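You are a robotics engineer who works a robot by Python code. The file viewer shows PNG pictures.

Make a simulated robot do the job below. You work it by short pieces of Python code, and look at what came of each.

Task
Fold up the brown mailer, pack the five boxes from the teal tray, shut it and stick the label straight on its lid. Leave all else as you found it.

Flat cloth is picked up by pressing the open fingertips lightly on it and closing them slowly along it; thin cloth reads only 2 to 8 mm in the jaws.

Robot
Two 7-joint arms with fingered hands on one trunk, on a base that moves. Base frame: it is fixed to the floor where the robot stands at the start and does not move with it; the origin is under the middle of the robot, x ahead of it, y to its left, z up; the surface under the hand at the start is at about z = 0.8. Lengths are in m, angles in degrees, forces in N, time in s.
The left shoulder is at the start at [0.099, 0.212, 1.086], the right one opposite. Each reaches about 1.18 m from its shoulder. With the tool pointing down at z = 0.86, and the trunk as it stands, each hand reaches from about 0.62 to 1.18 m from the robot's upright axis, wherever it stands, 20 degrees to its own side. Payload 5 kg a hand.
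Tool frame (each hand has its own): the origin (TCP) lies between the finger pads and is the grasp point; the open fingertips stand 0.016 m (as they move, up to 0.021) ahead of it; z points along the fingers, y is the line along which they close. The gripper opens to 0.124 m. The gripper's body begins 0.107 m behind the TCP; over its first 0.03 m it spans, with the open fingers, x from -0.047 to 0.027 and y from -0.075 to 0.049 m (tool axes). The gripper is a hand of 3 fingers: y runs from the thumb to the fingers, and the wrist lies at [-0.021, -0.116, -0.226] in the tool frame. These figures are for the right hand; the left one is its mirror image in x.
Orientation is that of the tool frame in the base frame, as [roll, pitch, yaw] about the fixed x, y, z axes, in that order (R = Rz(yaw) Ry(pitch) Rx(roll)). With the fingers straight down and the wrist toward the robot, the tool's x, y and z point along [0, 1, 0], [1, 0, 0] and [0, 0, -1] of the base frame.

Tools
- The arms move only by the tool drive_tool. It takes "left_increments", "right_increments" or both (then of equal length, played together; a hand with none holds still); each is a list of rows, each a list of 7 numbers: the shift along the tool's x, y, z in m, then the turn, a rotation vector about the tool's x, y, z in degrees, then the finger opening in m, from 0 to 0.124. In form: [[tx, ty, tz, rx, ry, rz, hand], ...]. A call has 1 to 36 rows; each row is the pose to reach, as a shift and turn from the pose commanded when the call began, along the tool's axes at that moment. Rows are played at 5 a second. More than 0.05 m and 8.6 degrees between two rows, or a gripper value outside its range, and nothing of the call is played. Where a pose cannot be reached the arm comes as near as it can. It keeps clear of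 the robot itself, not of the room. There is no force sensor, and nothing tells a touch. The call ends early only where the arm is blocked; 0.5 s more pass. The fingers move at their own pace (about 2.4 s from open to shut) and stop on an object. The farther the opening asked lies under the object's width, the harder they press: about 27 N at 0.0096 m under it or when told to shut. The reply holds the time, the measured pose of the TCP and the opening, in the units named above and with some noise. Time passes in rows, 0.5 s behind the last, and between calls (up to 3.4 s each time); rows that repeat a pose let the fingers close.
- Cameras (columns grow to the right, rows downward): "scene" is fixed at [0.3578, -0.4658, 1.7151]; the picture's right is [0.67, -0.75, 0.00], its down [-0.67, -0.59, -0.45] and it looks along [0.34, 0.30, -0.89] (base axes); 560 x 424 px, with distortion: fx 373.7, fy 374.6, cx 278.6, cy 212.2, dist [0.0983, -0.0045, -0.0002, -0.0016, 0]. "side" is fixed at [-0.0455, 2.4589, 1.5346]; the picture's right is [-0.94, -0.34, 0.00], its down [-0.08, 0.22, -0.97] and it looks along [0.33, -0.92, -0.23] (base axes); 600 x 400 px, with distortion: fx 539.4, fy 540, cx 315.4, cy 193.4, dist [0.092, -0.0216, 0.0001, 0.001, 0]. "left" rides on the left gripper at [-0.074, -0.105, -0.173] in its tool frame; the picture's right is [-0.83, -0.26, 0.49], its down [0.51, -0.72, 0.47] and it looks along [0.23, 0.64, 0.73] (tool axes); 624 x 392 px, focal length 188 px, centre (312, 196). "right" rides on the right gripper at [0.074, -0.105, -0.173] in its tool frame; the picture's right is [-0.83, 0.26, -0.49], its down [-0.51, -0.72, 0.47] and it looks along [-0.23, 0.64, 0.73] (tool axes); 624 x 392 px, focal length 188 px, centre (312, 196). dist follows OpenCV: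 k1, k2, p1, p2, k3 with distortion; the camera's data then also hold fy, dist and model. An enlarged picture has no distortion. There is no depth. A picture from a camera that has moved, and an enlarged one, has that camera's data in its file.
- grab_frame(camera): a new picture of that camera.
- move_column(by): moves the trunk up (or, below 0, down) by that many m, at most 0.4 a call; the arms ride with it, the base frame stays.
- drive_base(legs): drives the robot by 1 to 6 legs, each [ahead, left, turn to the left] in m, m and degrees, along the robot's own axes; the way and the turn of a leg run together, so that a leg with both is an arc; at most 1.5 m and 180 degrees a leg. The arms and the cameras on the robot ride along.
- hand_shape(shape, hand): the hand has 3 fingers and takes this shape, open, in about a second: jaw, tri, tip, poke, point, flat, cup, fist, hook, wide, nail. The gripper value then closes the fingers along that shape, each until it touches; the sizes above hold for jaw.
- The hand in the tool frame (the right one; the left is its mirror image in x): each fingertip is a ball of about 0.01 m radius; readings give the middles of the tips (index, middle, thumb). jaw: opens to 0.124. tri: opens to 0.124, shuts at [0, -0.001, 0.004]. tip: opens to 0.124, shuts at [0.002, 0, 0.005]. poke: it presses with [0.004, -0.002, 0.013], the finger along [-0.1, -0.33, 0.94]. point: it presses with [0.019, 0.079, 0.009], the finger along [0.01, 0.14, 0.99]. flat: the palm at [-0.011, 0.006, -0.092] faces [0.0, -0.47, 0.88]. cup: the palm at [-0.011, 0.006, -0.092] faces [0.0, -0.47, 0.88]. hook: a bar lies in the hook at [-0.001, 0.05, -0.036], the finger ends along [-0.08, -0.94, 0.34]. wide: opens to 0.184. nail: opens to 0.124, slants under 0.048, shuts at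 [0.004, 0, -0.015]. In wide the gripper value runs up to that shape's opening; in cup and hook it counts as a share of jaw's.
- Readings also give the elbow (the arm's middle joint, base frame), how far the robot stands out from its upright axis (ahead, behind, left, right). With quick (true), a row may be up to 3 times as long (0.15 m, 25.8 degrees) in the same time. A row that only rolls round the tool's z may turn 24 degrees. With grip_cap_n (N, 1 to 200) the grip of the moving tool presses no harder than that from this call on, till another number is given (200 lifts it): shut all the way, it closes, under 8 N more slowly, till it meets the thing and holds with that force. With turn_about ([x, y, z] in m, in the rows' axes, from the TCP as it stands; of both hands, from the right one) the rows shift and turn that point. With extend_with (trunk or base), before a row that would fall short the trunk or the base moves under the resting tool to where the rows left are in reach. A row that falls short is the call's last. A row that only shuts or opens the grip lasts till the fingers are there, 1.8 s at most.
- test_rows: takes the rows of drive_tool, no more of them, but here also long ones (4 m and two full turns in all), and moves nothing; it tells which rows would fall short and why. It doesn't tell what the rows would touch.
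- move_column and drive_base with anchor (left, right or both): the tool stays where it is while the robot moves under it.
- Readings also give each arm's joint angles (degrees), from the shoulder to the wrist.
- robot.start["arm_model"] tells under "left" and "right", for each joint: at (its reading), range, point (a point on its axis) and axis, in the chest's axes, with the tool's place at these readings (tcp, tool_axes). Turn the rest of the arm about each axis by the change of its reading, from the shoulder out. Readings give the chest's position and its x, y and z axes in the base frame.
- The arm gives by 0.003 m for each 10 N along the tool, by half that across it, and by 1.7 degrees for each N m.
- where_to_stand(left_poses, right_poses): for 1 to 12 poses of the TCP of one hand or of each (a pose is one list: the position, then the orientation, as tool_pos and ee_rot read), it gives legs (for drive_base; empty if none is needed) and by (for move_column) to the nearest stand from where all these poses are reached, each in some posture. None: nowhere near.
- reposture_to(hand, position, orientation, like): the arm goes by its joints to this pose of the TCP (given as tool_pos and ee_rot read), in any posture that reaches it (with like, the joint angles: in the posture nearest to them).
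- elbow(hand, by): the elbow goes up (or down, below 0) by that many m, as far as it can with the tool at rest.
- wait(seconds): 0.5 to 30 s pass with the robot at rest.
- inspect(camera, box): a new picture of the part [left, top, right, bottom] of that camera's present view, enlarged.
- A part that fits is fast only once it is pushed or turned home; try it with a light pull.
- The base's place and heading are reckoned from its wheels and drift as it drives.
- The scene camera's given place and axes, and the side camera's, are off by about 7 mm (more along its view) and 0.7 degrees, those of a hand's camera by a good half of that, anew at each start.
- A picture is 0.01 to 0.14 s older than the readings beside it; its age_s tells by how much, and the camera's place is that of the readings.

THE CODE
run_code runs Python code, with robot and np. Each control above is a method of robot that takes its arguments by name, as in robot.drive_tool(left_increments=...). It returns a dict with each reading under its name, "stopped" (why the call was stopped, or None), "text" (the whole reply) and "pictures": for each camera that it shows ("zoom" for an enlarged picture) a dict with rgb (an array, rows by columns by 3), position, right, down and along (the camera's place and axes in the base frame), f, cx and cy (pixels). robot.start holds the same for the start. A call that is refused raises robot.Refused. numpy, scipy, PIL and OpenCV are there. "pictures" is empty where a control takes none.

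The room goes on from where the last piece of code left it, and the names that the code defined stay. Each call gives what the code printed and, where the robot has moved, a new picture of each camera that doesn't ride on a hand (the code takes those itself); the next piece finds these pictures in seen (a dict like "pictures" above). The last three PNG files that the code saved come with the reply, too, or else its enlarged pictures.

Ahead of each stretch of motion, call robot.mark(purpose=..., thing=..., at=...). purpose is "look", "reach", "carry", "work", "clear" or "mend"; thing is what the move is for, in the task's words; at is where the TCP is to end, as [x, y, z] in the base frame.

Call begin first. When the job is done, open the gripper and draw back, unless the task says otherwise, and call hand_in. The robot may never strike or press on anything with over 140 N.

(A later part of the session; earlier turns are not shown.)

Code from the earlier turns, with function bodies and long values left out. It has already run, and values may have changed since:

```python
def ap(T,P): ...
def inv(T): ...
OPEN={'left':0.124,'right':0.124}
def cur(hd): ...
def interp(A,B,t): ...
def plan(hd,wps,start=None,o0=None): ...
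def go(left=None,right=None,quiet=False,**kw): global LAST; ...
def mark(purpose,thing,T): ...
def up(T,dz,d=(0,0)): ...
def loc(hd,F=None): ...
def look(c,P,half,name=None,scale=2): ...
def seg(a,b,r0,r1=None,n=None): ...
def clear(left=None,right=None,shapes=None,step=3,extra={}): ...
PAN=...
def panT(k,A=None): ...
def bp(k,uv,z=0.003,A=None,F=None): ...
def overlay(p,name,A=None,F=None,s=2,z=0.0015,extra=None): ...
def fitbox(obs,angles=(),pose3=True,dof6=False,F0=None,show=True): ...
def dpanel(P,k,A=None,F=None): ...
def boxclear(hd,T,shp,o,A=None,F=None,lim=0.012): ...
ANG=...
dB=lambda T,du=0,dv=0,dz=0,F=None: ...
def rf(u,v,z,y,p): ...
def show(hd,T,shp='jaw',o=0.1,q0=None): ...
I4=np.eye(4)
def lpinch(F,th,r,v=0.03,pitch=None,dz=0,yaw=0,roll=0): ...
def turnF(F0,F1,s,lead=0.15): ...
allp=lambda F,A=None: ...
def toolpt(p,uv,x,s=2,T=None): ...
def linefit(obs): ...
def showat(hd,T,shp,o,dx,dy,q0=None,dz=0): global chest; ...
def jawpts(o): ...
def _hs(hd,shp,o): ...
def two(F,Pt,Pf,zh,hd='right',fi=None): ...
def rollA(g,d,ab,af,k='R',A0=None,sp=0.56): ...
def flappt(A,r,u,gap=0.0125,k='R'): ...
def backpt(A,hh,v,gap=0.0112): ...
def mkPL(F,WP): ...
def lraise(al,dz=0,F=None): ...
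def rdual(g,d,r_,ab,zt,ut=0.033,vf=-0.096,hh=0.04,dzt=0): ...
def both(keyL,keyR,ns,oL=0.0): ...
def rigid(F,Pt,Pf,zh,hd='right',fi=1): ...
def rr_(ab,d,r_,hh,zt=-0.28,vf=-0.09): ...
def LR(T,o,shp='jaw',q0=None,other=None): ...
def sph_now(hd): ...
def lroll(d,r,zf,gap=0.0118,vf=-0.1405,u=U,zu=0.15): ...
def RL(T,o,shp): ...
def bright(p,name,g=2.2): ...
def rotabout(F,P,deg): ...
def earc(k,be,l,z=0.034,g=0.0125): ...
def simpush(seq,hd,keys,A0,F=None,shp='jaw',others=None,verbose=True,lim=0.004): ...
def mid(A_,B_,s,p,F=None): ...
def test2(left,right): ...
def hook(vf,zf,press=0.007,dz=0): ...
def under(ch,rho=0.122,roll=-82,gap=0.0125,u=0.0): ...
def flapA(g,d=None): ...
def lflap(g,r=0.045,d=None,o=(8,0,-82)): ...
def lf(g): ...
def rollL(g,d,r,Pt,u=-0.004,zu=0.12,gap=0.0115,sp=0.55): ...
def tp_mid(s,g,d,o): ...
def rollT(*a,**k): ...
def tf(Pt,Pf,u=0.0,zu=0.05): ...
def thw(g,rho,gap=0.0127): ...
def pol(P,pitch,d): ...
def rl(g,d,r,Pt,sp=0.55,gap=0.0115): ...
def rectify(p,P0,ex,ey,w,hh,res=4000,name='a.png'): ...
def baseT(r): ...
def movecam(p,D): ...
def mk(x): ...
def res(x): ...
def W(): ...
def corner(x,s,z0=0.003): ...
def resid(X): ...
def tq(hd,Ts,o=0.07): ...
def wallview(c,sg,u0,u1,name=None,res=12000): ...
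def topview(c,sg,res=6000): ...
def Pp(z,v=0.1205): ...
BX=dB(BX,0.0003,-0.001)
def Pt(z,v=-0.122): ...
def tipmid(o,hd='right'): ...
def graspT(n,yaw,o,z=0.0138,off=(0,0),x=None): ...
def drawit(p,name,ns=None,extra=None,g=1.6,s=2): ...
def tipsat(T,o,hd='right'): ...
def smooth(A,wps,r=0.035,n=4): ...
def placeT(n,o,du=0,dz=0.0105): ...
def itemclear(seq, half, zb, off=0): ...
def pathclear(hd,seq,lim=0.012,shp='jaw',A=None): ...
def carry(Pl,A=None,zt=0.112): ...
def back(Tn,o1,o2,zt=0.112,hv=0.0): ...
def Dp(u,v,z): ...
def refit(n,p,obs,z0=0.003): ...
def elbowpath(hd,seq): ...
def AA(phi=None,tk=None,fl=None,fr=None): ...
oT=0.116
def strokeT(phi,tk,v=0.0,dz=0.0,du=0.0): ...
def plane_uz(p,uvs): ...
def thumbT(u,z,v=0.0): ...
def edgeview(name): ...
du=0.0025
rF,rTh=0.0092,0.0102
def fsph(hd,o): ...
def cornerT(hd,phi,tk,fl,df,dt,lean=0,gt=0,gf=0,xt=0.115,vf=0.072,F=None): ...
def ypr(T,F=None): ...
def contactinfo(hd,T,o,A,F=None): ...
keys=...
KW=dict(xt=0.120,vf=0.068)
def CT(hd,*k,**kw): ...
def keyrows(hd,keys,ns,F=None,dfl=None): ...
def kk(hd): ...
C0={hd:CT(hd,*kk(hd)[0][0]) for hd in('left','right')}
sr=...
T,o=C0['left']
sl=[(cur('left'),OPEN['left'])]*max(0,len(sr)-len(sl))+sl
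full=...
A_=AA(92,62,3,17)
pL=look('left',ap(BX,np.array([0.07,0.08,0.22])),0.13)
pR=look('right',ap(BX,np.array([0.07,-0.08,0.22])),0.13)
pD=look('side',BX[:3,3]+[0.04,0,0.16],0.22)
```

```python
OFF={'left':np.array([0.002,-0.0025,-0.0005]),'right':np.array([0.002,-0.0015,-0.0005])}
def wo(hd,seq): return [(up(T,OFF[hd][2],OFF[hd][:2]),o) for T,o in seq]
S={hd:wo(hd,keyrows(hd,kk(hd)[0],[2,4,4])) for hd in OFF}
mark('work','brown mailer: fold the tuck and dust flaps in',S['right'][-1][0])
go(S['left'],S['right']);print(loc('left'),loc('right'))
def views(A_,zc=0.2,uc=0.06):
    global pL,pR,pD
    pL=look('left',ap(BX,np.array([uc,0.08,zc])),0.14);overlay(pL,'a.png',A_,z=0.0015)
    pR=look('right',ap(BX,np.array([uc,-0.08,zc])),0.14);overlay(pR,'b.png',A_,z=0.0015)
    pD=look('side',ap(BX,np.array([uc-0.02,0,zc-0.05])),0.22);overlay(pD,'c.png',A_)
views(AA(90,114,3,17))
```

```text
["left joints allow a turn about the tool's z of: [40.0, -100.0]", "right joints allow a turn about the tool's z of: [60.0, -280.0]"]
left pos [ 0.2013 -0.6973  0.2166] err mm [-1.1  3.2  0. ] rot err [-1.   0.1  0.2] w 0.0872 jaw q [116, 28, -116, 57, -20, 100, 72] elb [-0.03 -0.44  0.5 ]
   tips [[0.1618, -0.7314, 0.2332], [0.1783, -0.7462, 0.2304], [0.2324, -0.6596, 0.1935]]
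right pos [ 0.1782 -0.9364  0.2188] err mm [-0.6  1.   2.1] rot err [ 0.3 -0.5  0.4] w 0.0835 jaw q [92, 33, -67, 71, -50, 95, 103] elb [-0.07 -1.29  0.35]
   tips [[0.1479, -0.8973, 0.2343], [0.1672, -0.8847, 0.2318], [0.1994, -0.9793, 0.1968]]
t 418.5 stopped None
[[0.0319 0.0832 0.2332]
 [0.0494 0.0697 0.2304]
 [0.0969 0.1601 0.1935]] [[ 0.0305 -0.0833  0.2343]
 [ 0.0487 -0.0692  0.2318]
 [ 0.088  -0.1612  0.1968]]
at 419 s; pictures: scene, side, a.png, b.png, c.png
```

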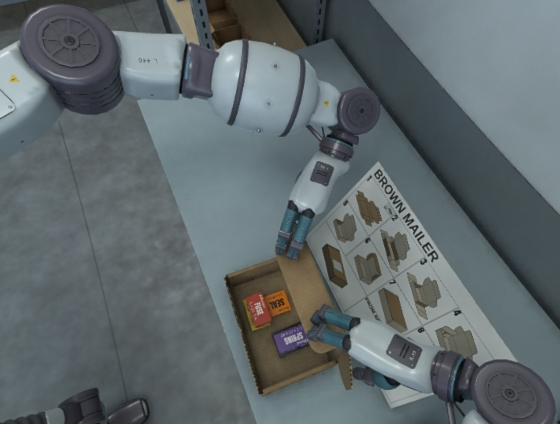

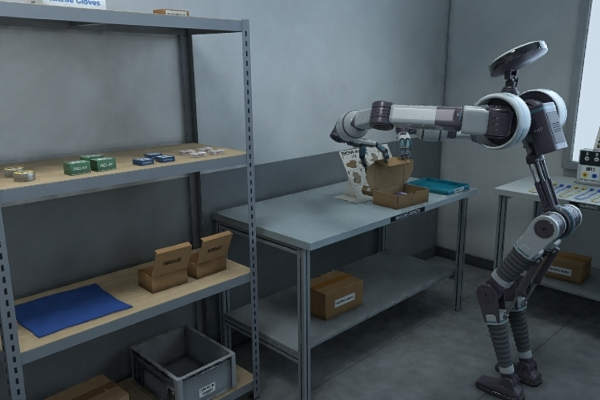

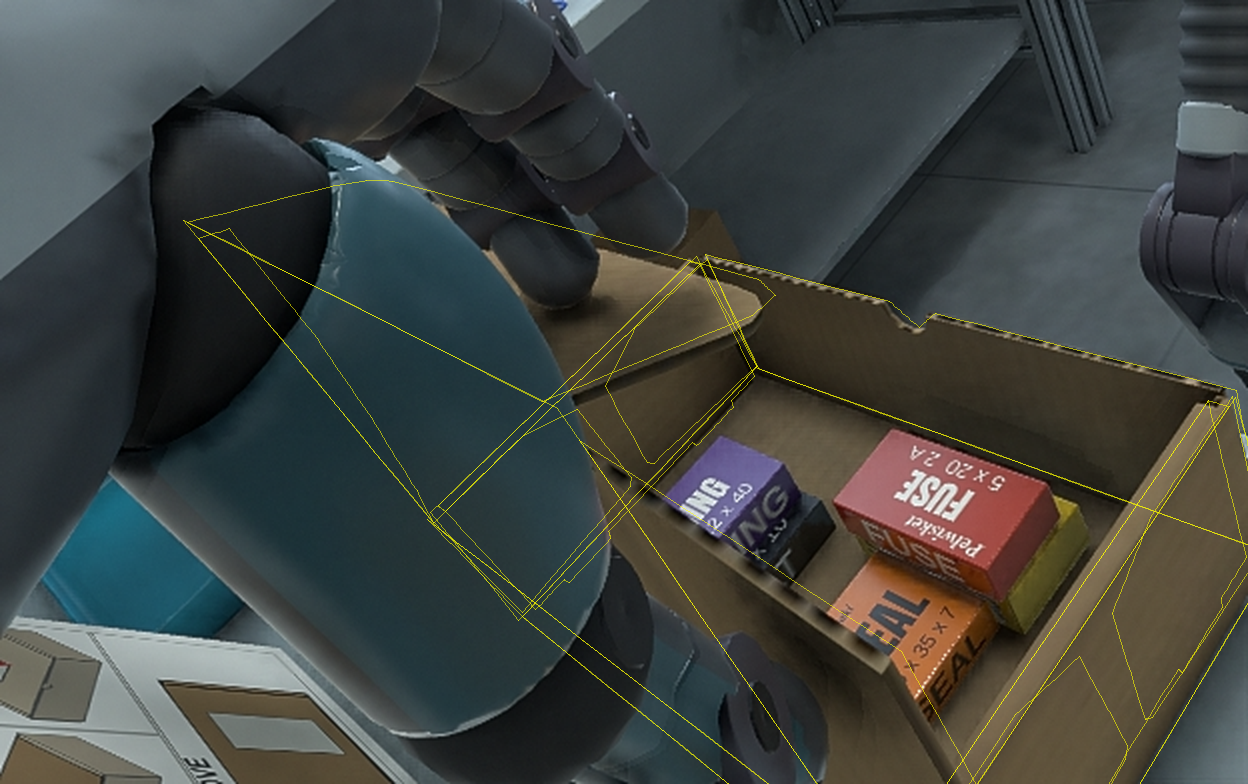

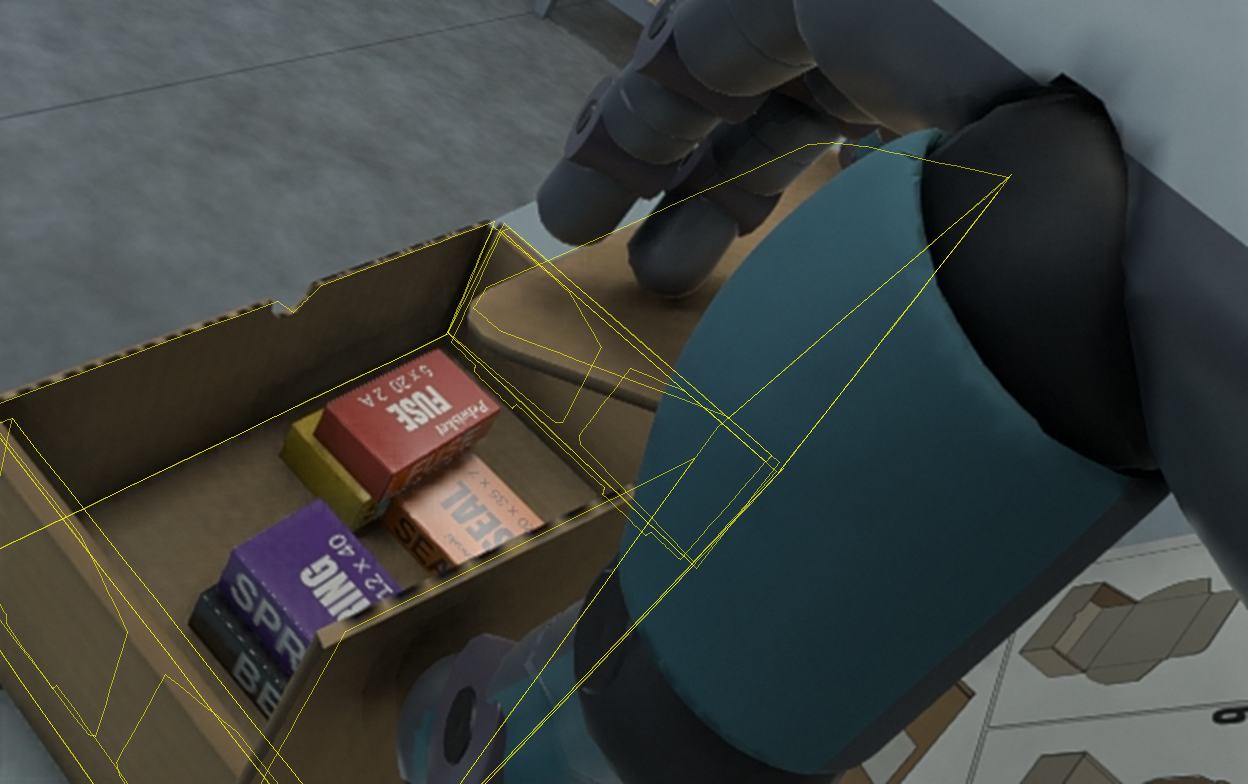

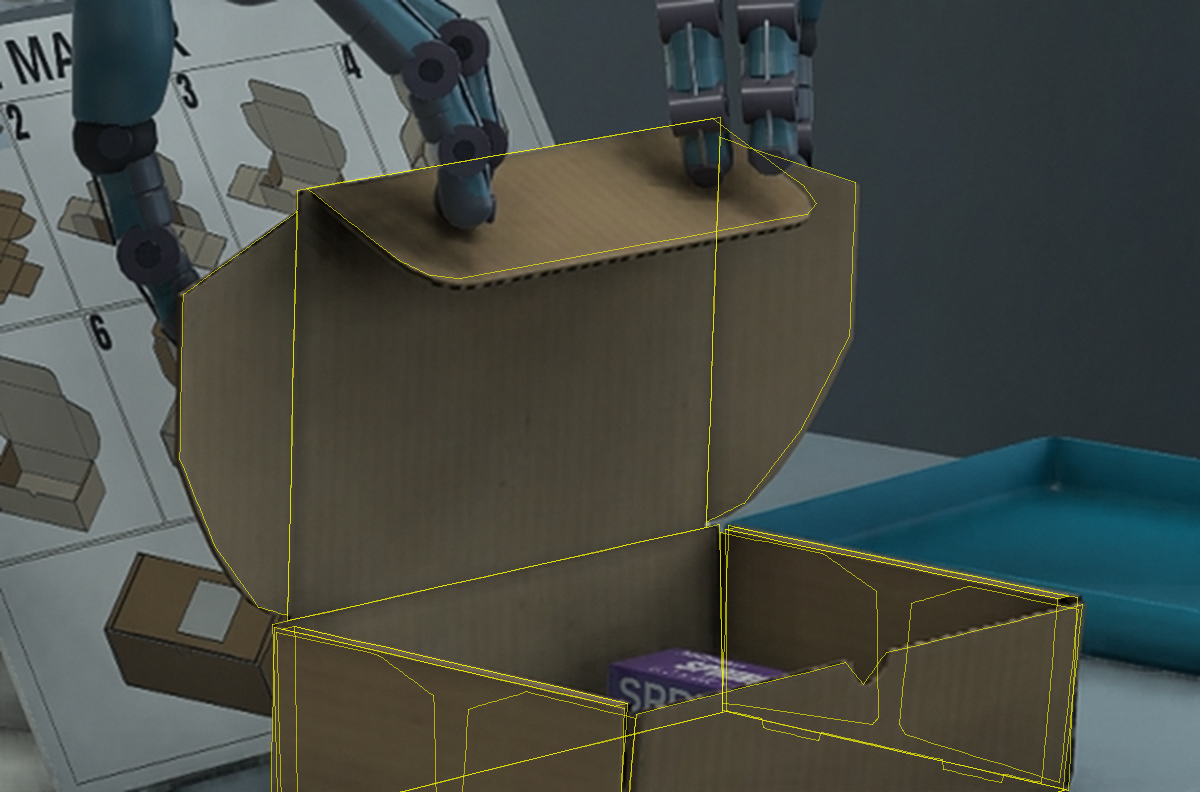

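```python
def byopen(hd,keys,n):
    ks=np.array(keys,float);ts=np.linspace(0,len(ks)-1,61);K=np.array([[np.interp(t,np.arange(len(ks)),ks[:,j]) for j in range(ks.shape[1])] for t in ts])
    os_=np.array([CT(hd,*k)[1] for k in K]);tt=np.interp(-np.linspace(os_[0],os_[-1],n+1)[1:],-os_,ts)
    K=[[np.interp(t,np.arange(len(ks)),ks[:,j]) for j in range(ks.shape[1])] for t in tt];return [CT(hd,*k) for k in K],K
SF={};KF={}
for hd in OFF: a,KF[hd]=byopen(hd,kk(hd)[1],12);SF[hd]=wo(hd,a);print([round(o,4) for T,o in a],[round(k[2]) for k in KF[hd]])
go(SF['left'][:5],SF['right'][:5]);print(loc('left'),loc('right'))
views(AA(90,114,KF['left'][4][2],KF['right'][4][2]))
```

```text
[0.0837, 0.0802, 0.0767, 0.0732, 0.0697, 0.0663, 0.0628, 0.0593, 0.0558, 0.0523, 0.0488, 0.0453] [13, 22, 30, 38, 46, 53, 60, 68, 75, 83, 91, 100]
[0.0809, 0.0777, 0.0744, 0.0712, 0.068, 0.0647, 0.0615, 0.0583, 0.055, 0.0518, 0.0486, 0.0453] [25, 31, 38, 44, 51, 57, 63, 70, 77, 84, 92, 100]
["left joints allow a turn about the tool's z of: [270.0, -90.0]", "right joints allow a turn about the tool's z of: [60.0, -290.0]"]
left pos [ 0.1861 -0.7013  0.2183] err mm [-0.6  3.5  1.4] rot err [-0.7  0.   0.1] w 0.0772 jaw q [116, 36, -114, 66, -15, 88, 79] elb [-0.06 -0.38  0.5 ]
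   tips [[0.1578, -0.7353, 0.2351], [0.1753, -0.75, 0.2335], [0.2059, -0.6627, 0.1935]]
right pos [ 0.1664 -0.9294  0.2181] err mm [-1.5  0.8  1.3] rot err [ 0.1 -0.1  0.6] w 0.0708 jaw q [88, 38, -64, 78, -48, 85, 108] elb [-0.1  -1.32  0.33]
   tips [[0.1464, -0.8946, 0.2332], [0.1647, -0.8818, 0.2325], [0.1783, -0.9673, 0.1947]]
t 420.0 stopped None
[[0.0282 0.079  0.2351]
 [0.0468 0.0657 0.2335]
 [0.0707 0.155  0.1935]] [[ 0.0288 -0.0807  0.2332]
 [ 0.0461 -0.0665  0.2325]
 [ 0.066  -0.1508  0.1947]]
at 420 s; pictures: scene, side, a.png, b.png, c.png
```

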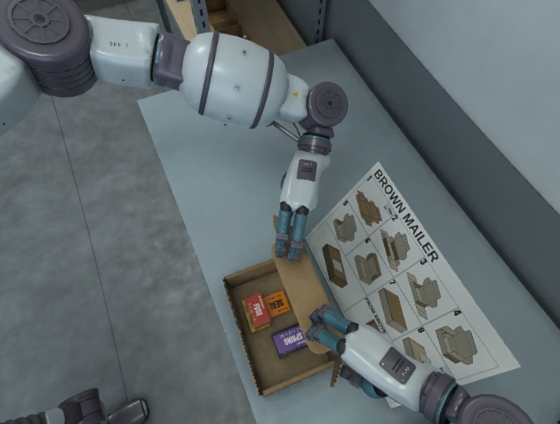

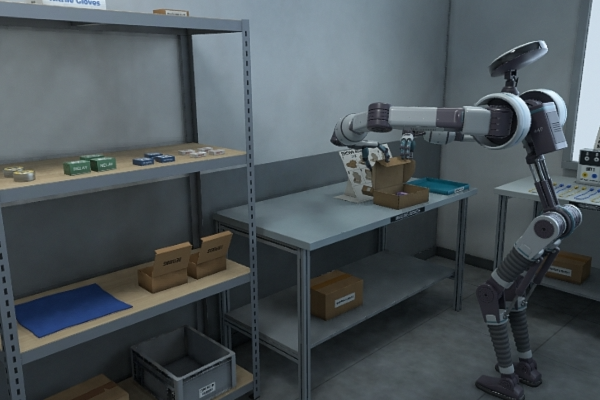

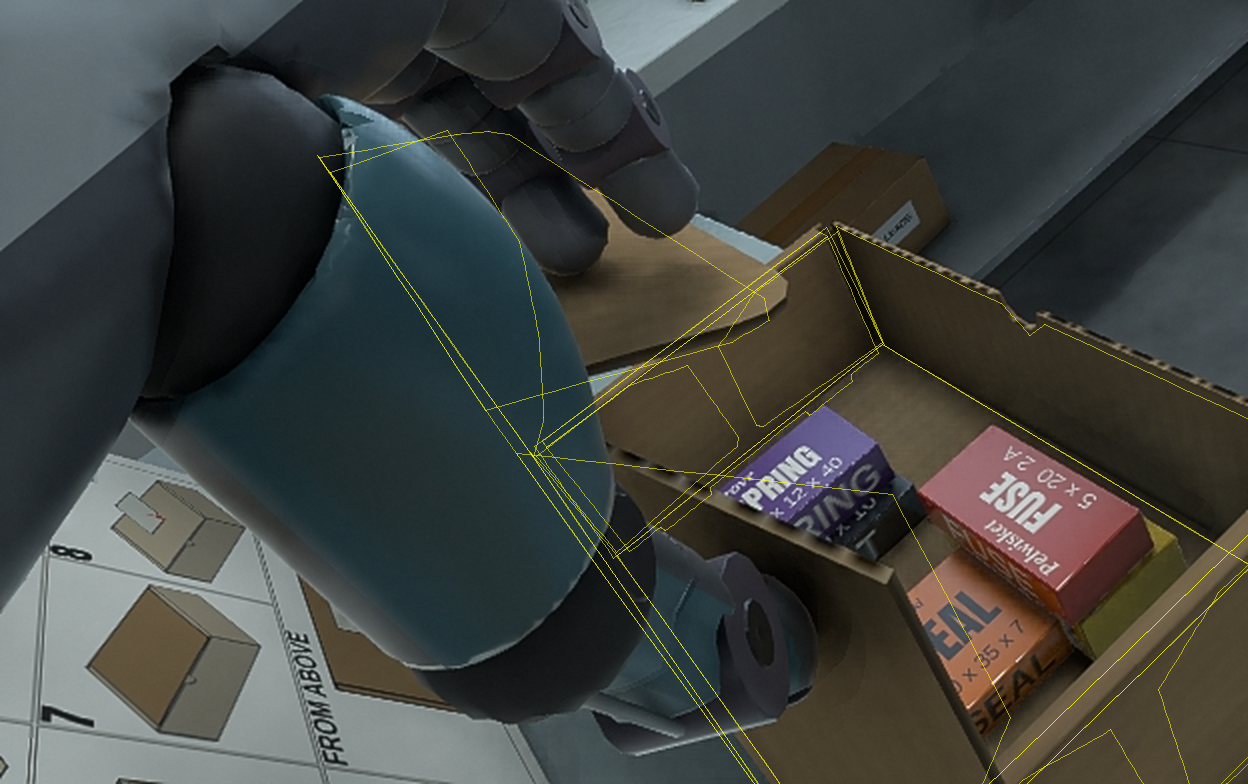

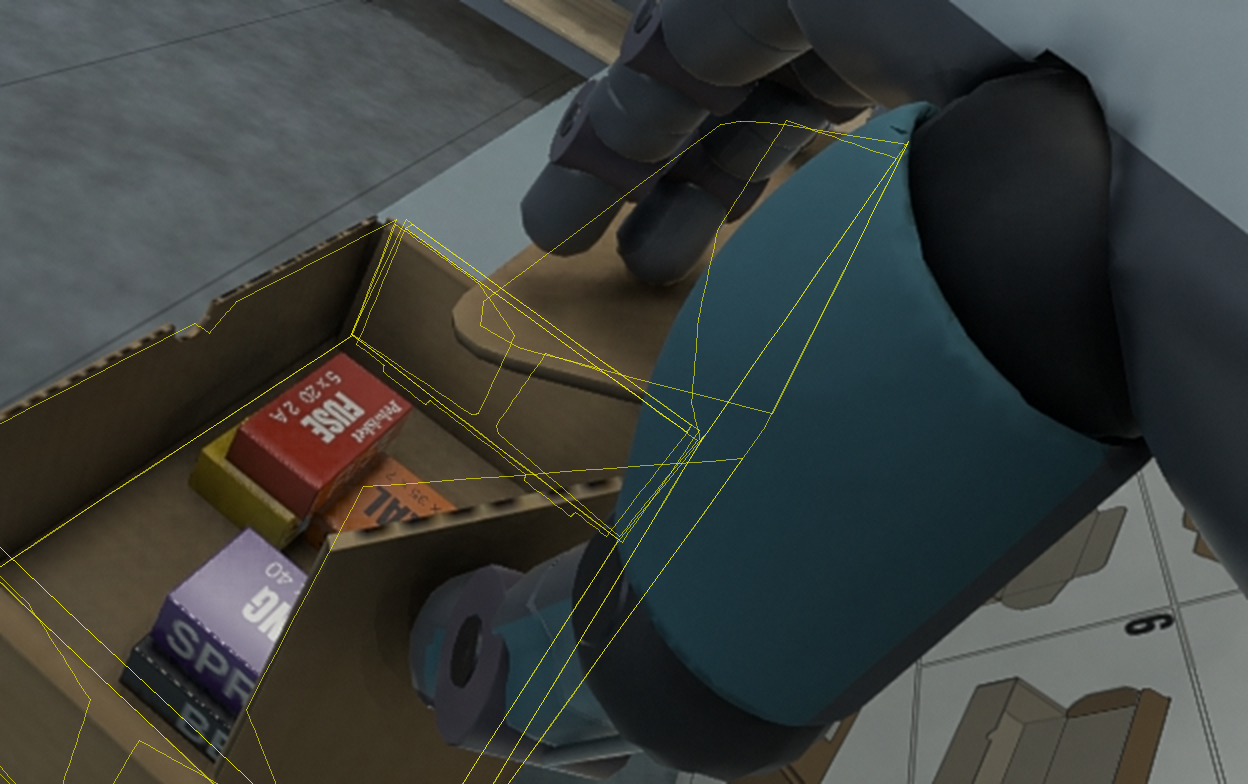

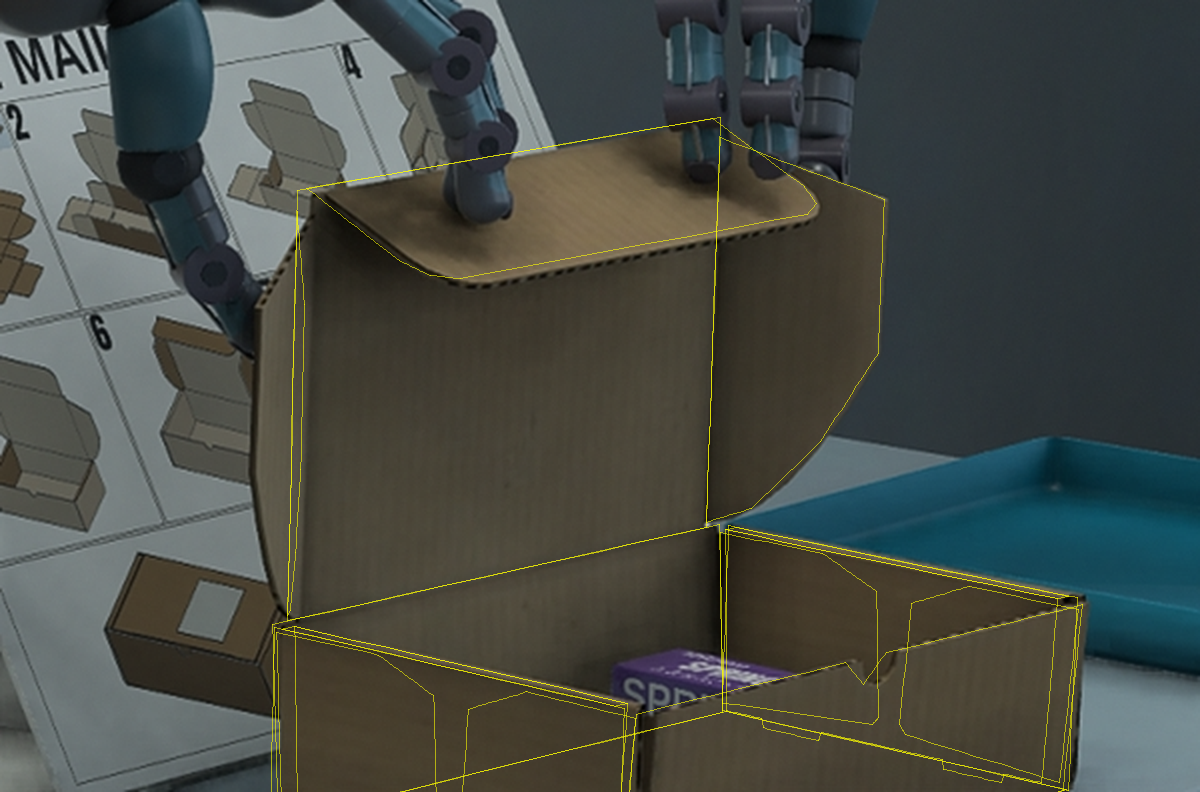

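```python
ANG.update(lid=5.5,tuck=114,dustL=25,dustR=38)
pS=look('scene',BX[:3,3]+[0.02,0,0.1],0.24,'a.png')
F_,A_=fitbox([('dustL',(0.285,0.1805,0.0015),pL,(890,578),2),('dustL',(0.285,0.1805,0.0015),pD,(260,305),2),('dustR',(0.285,-0.1805,0.0015),pR,(331,542),2),('dustR',(0.285,-0.1805,0.0015),pD,(885,197),2),
  ('lid',(0.315,0.118,0.0015),pD,(316,192),2),('lid',(0.315,-0.118,0.0015),pD,(724,121),2),('front',(-0.154,-0.126,0.0015),pL,(835,224),2),('front',(-0.154,0.126,0.0015),pR,(376,217),2),('front',(-0.154,-0.126,0.0015),pD,(1084,602),2),('front',(-0.154,0.126,0.0015),pD,(650,712),2),('tuck',(0.381,0.097,0.0015),pD,(476,286),2)],angles=('lid','tuck','dustL','dustR'))
print(180-A_['lid']-A_['back']);overlay(pS,'a.png',A_,F_);overlay(pL,'b.png',A_,F_);overlay(pR,'c.png',A_,F_)
```

```text
pose [ 0.1209 -0.8139 -0.    ] [ 0.   0.  -3.2] {'lid': np.float64(4.9), 'tuck': np.float64(114.8), 'dustL': np.float64(24.4), 'dustR': np.float64(41.7)} res mm [0.2 0.4 3.7 1.2 0.4 2.1 1.3 3.6 2.  2.  0.5]
88.88216007228466
at 420 s; pictures: a.png, b.png, c.png
```

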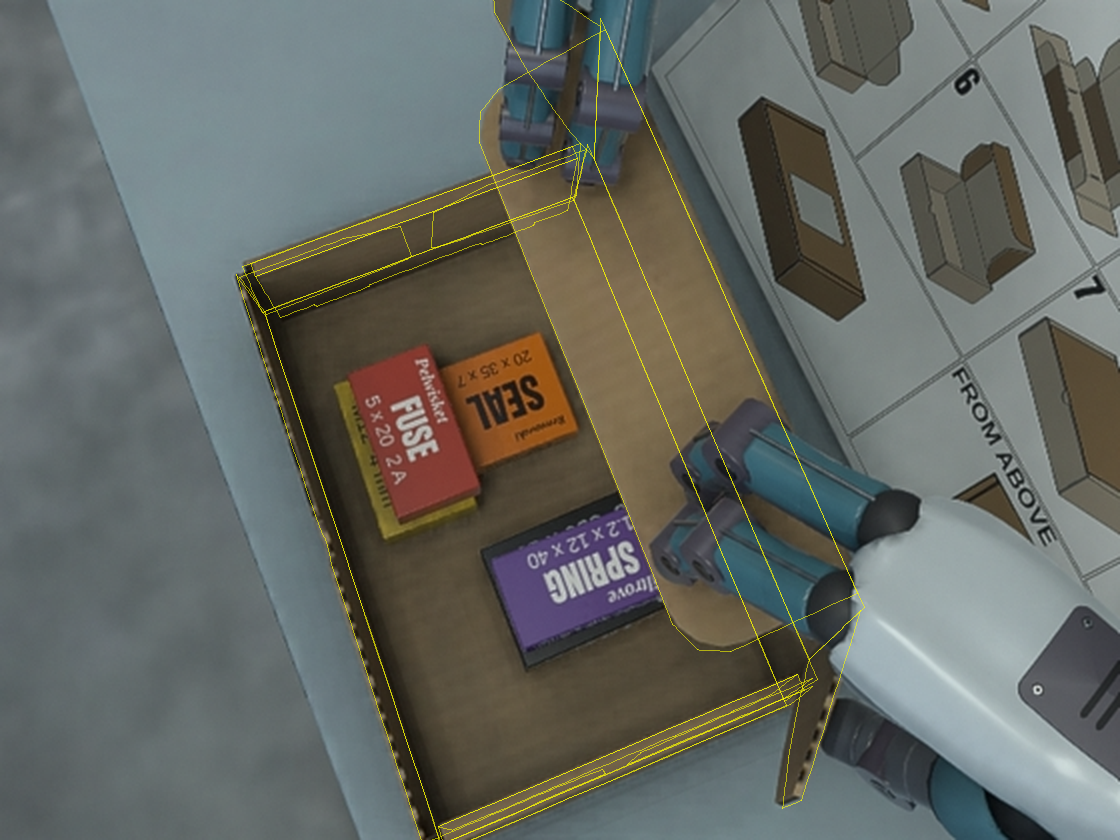

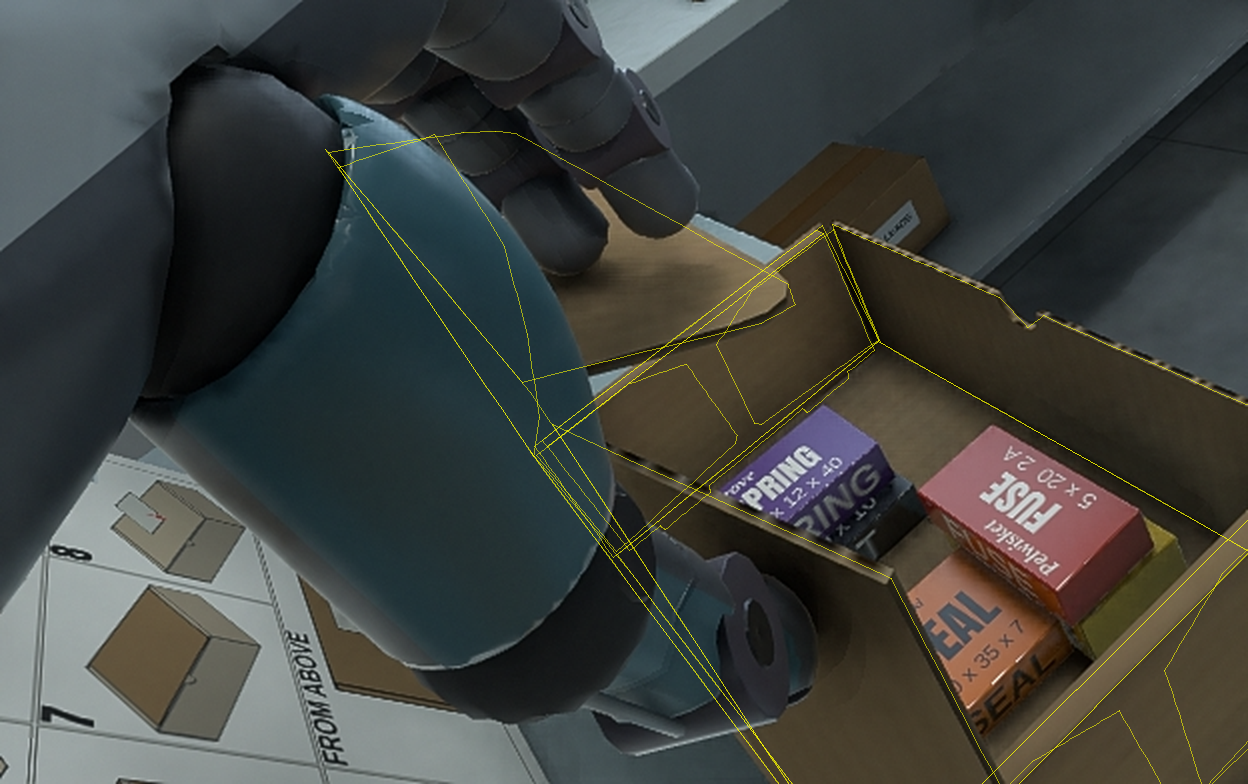

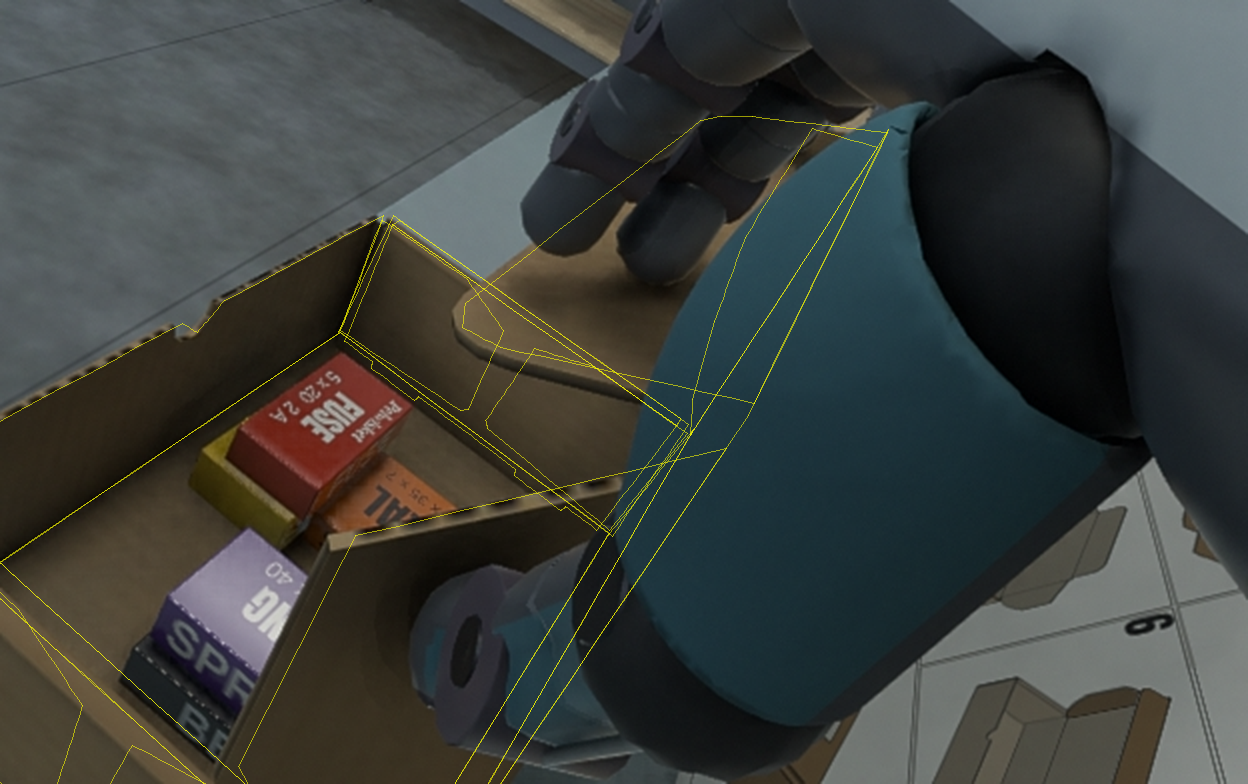

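```python
BX=F_;ANG.update(lid=A_['lid'])
S={}
for hd in OFF:
    K=KF[hd][5:];tg=wo(hd,[CT(hd,89,*k[1:]) for k in K]);old=SF[hd][5:];s=[];P=cur(hd)
    for i,((T,o),(T0,o0)) in enumerate(zip(tg,old)):
        T=interp(T0,T,min(1,(i+1)/3))
        if i<4: s.append((interp(P,T,0.5),o0))
        s.append((T,o0));P=T
    S[hd]=s
go(S['left'],S['right']);print(loc('left'),loc('right'))
A_=AA(89,108,100);views(A_);pS=look('scene',BX[:3,3]+[0.02,0,0.1],0.24);overlay(pS,'c.png',A_)
```

```text
["left joints allow a turn about the tool's z of: [270.0, -90.0]", "right joints allow a turn about the tool's z of: [60.0, -280.0]"]
left pos [ 0.1726 -0.7136  0.2195] err mm [0.4 4.2 2.8] rot err [-0.  -0.   0.7] w 0.0746 jaw q [111, 41, -109, 72, -10, 83, 72] elb [-0.08 -0.34  0.47]
   tips [[0.1464, -0.7455, 0.2426], [0.1664, -0.7578, 0.2441], [0.1867, -0.6822, 0.1883]]
right pos [ 0.1593 -0.92    0.2193] err mm [-1.8 -1.2  2.6] rot err [-0.1 -0.3  0.4] w 0.0628 jaw q [82, 39, -58, 80, -43, 81, 98] elb [-0.12 -1.33  0.3 ]
   tips [[0.1383, -0.8916, 0.2385], [0.1582, -0.879, 0.2416], [0.1704, -0.9499, 0.1931]]
t 422.9 stopped None
[[0.0217 0.0698 0.2426]
 [0.0423 0.0586 0.2441]
 [0.0584 0.1352 0.1883]] [[ 0.0217 -0.0766  0.2385]
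 [ 0.0409 -0.0629  0.2416]
 [ 0.0569 -0.1331  0.1931]]
at 426 s; pictures: scene, side, a.png, b.png, c.png
```

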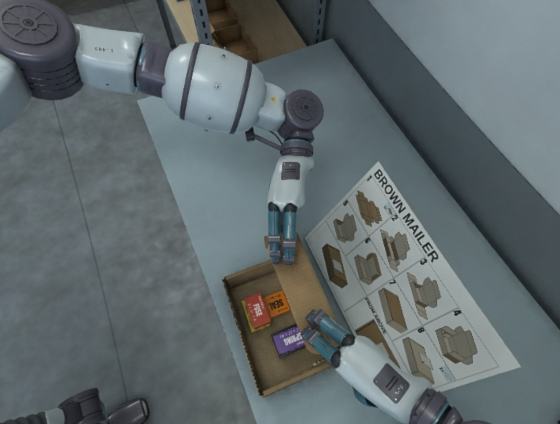

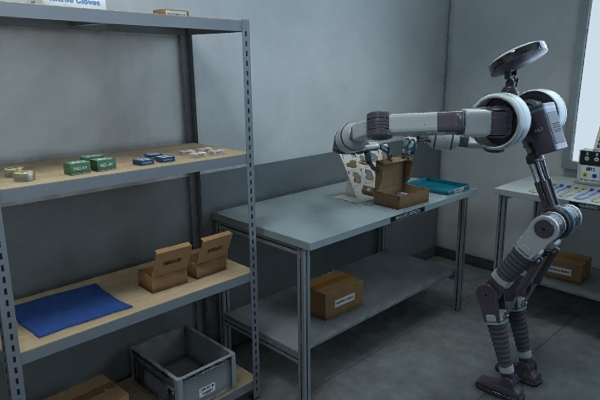

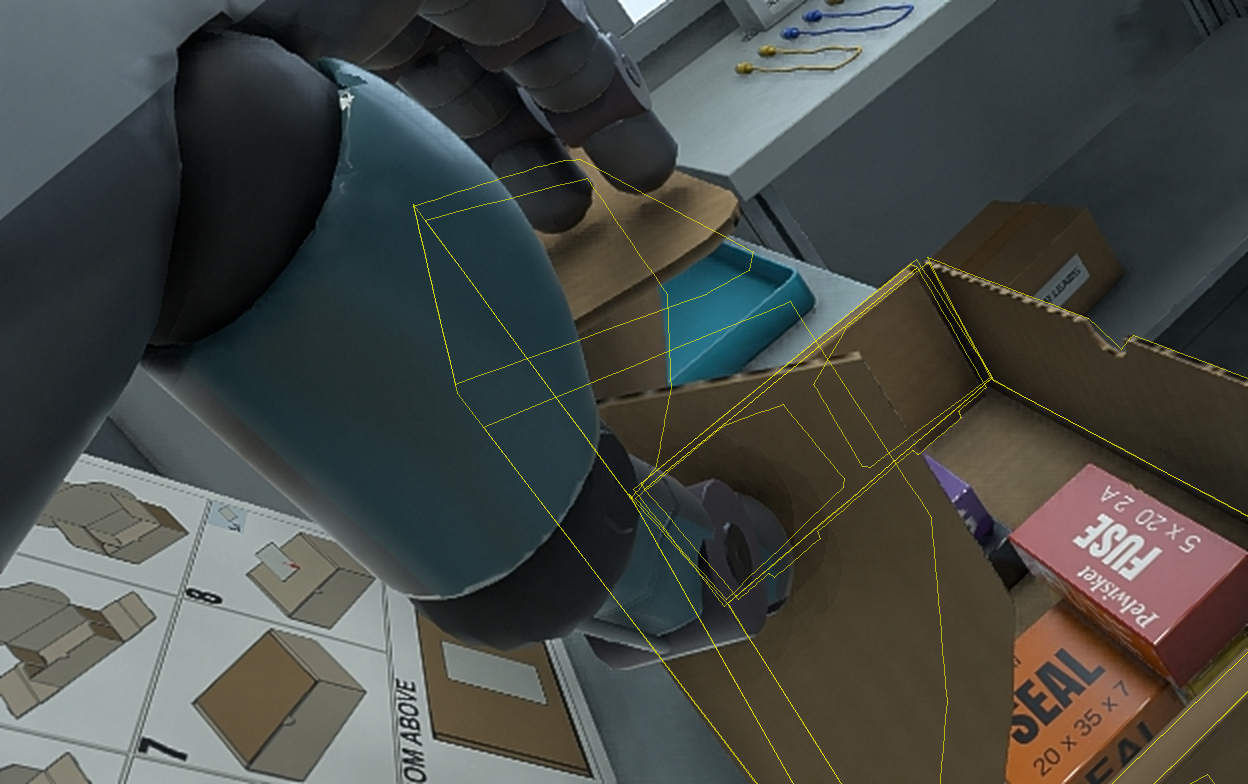

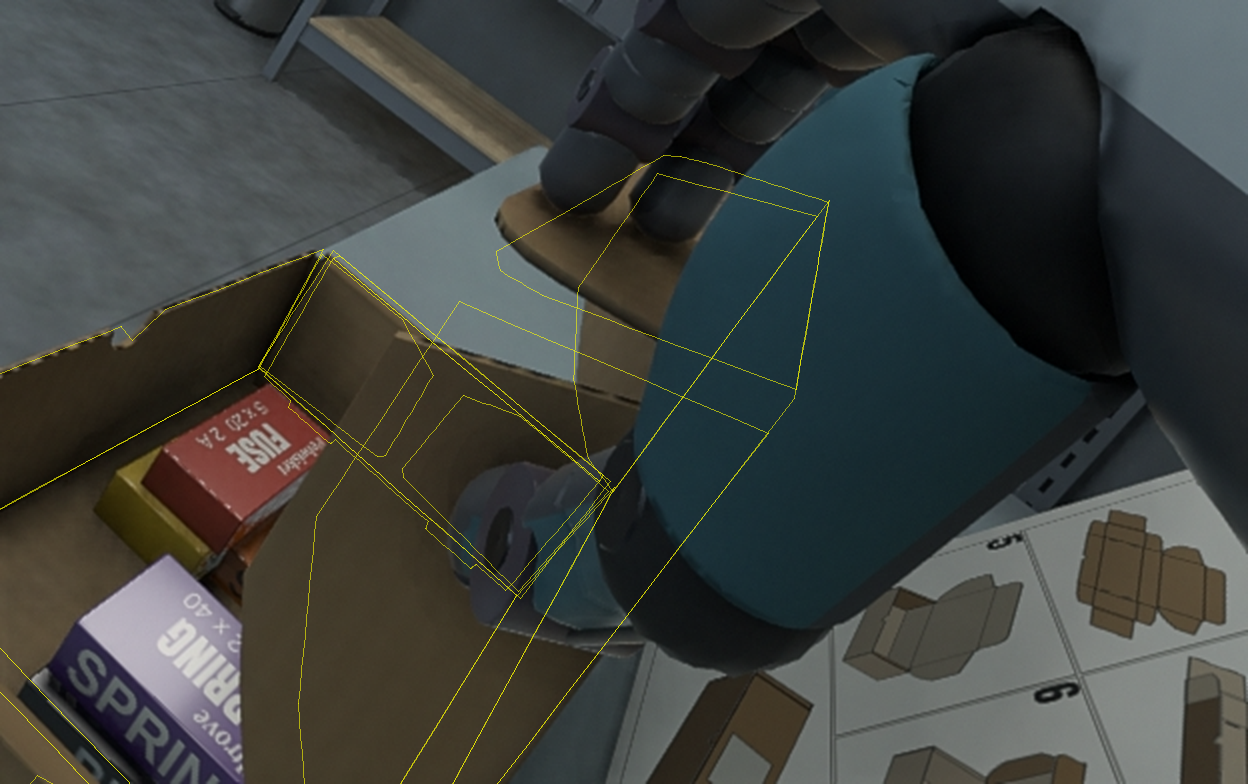

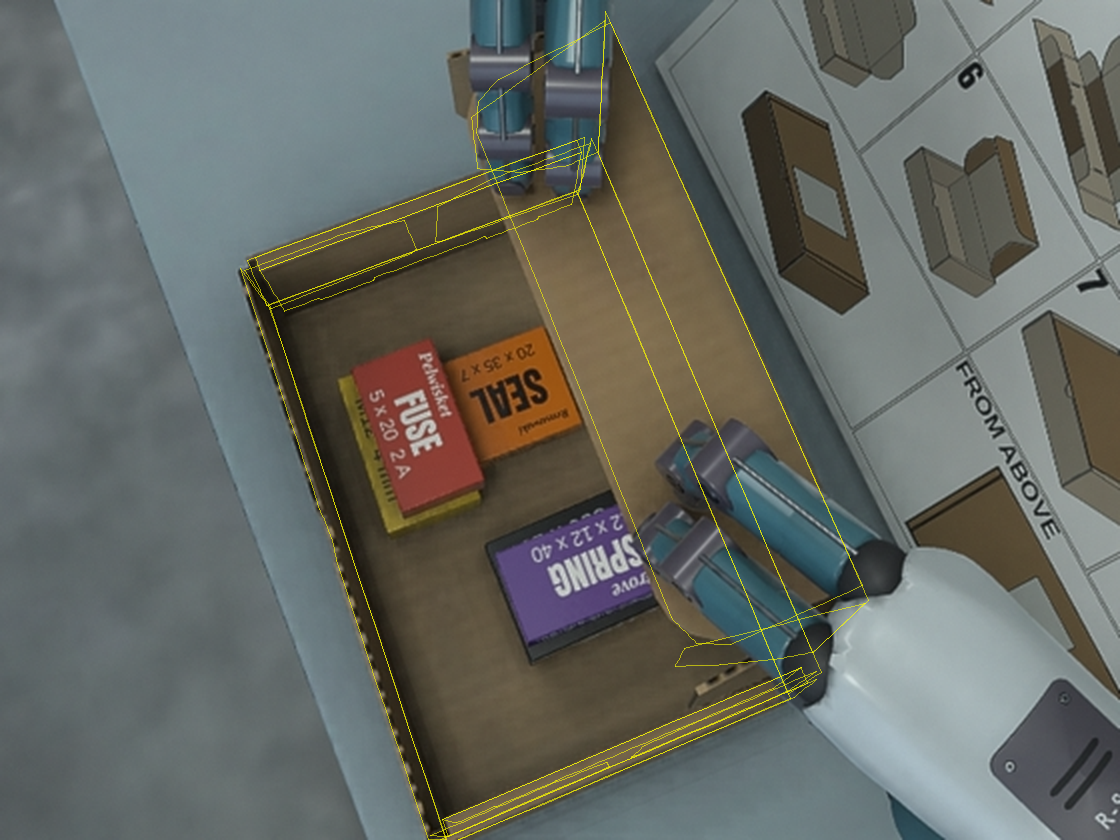

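```python
r=robot.grab_frame(camera='left');print(r['text'][:900]);print([k for k in r if k not in('text','pictures')])
views(AA(89,97,80))
```

```text
taken
['stopped', 'taken']
at 429 s; pictures: a.png, b.png, c.png
```

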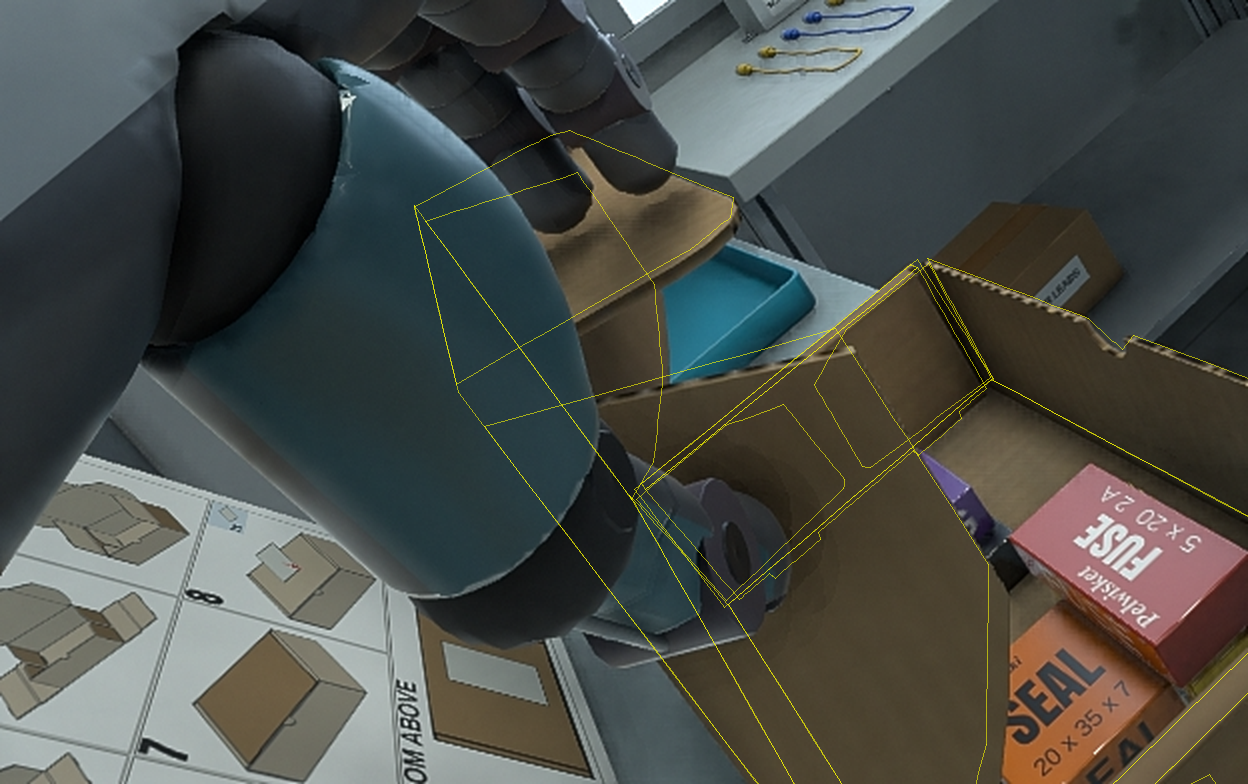

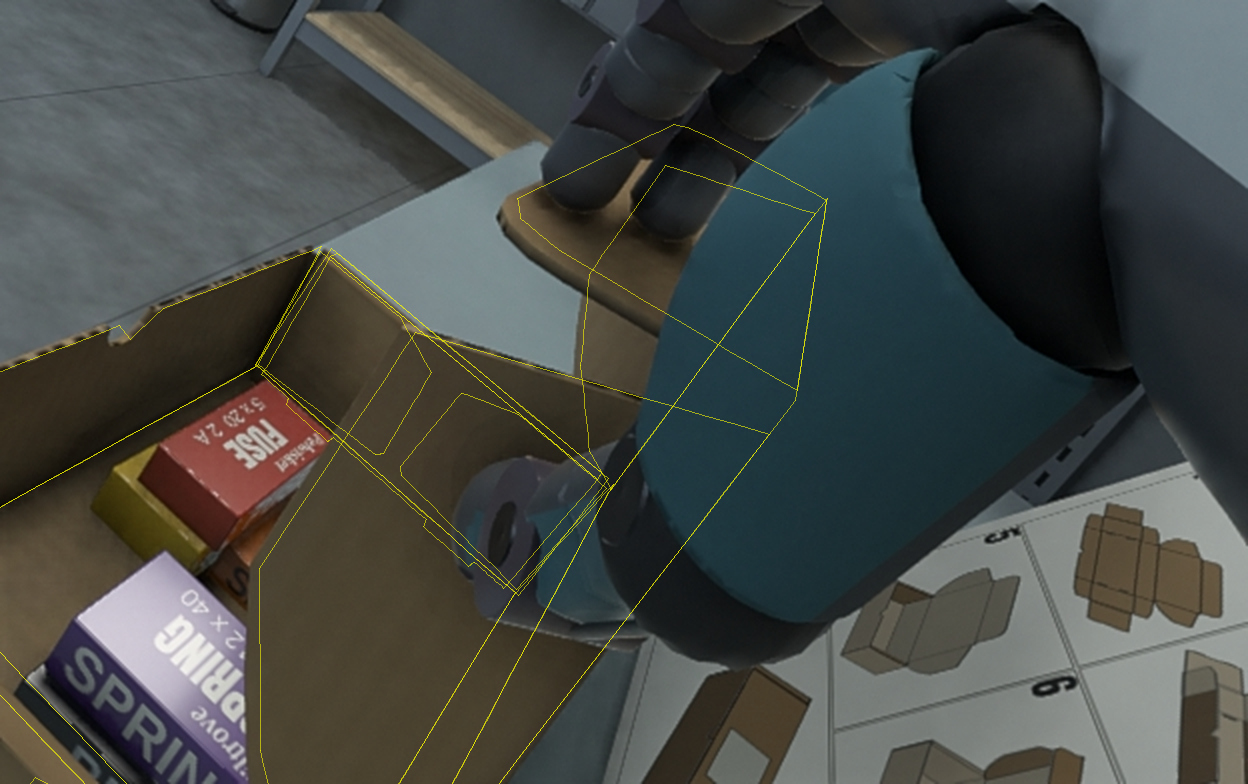

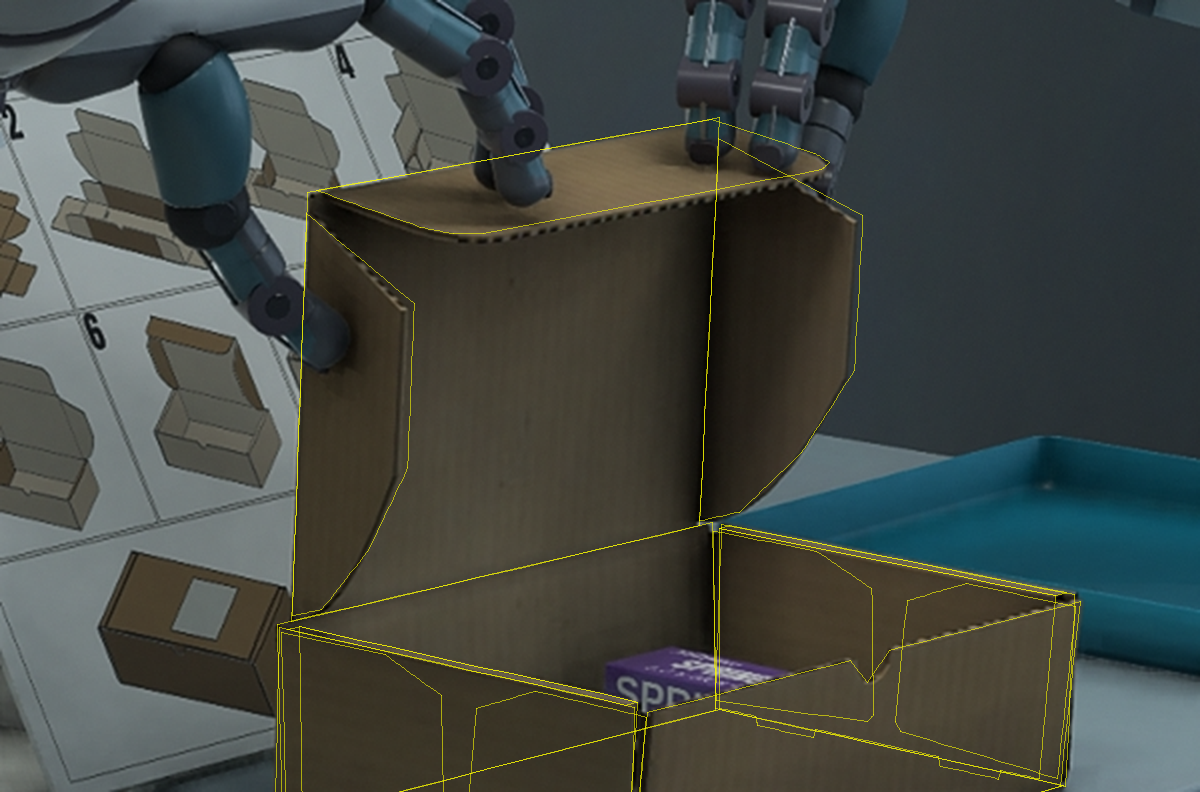

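```python
print({k:(v[0],np.round(v[1],4),v[2],np.round(v[3],4).tolist()) for k,v in PAN.items() if k in('lid','tuck','dustL','dustR','back','rear')}, PAN.keys())
A0=AA(89,98,76,81);views(A0)
```

```text
{'back': ('base', array([0.081 , 0.    , 0.0015]), (0, -1, 0), [[0.081, 0.126], [0.155, 0.126], [0.155, -0.126], [0.081, -0.126]]), 'lid': ('back', array([0.155 , 0.    , 0.0015]), (0, -1, 0), [[0.155, 0.118], [0.315, 0.118], [0.315, -0.118], [0.155, -0.118]]), 'tuck': ('lid', array([0.315 , 0.    , 0.0015]), (0, -1, 0), [[0.315, 0.113], [0.365, 0.113], [0.376, 0.108], [0.381, 0.097], [0.381, -0.097], [0.376, -0.108], [0.365, -0.113], [0.315, -0.113]]), 'dustL': ('lid', array([0.    , 0.118 , 0.0015]), (1, 0, 0), [[0.157, 0.118], [0.163, 0.135], [0.19, 0.16], [0.225, 0.1805], [0.285, 0.1805], [0.307, 0.118]]), 'dustR': ('lid', array([ 0.    , -0.118 ,  0.0015]), (-1, 0, 0), [[0.157, -0.118], [0.163, -0.135], [0.19, -0.16], [0.225, -0.1805], [0.285, -0.1805], [0.307, -0.118]])} dict_keys(['base', 'front', 'back', 'lid', 'tuck', 'efL', 'ebL', 'sideL', 'spineL', 'innerL', 'dustL', 'efR', 'ebR', 'sideR', 'spineR', 'innerR', 'dustR'])
at 433 s; pictures: a.png, b.png, c.png
```

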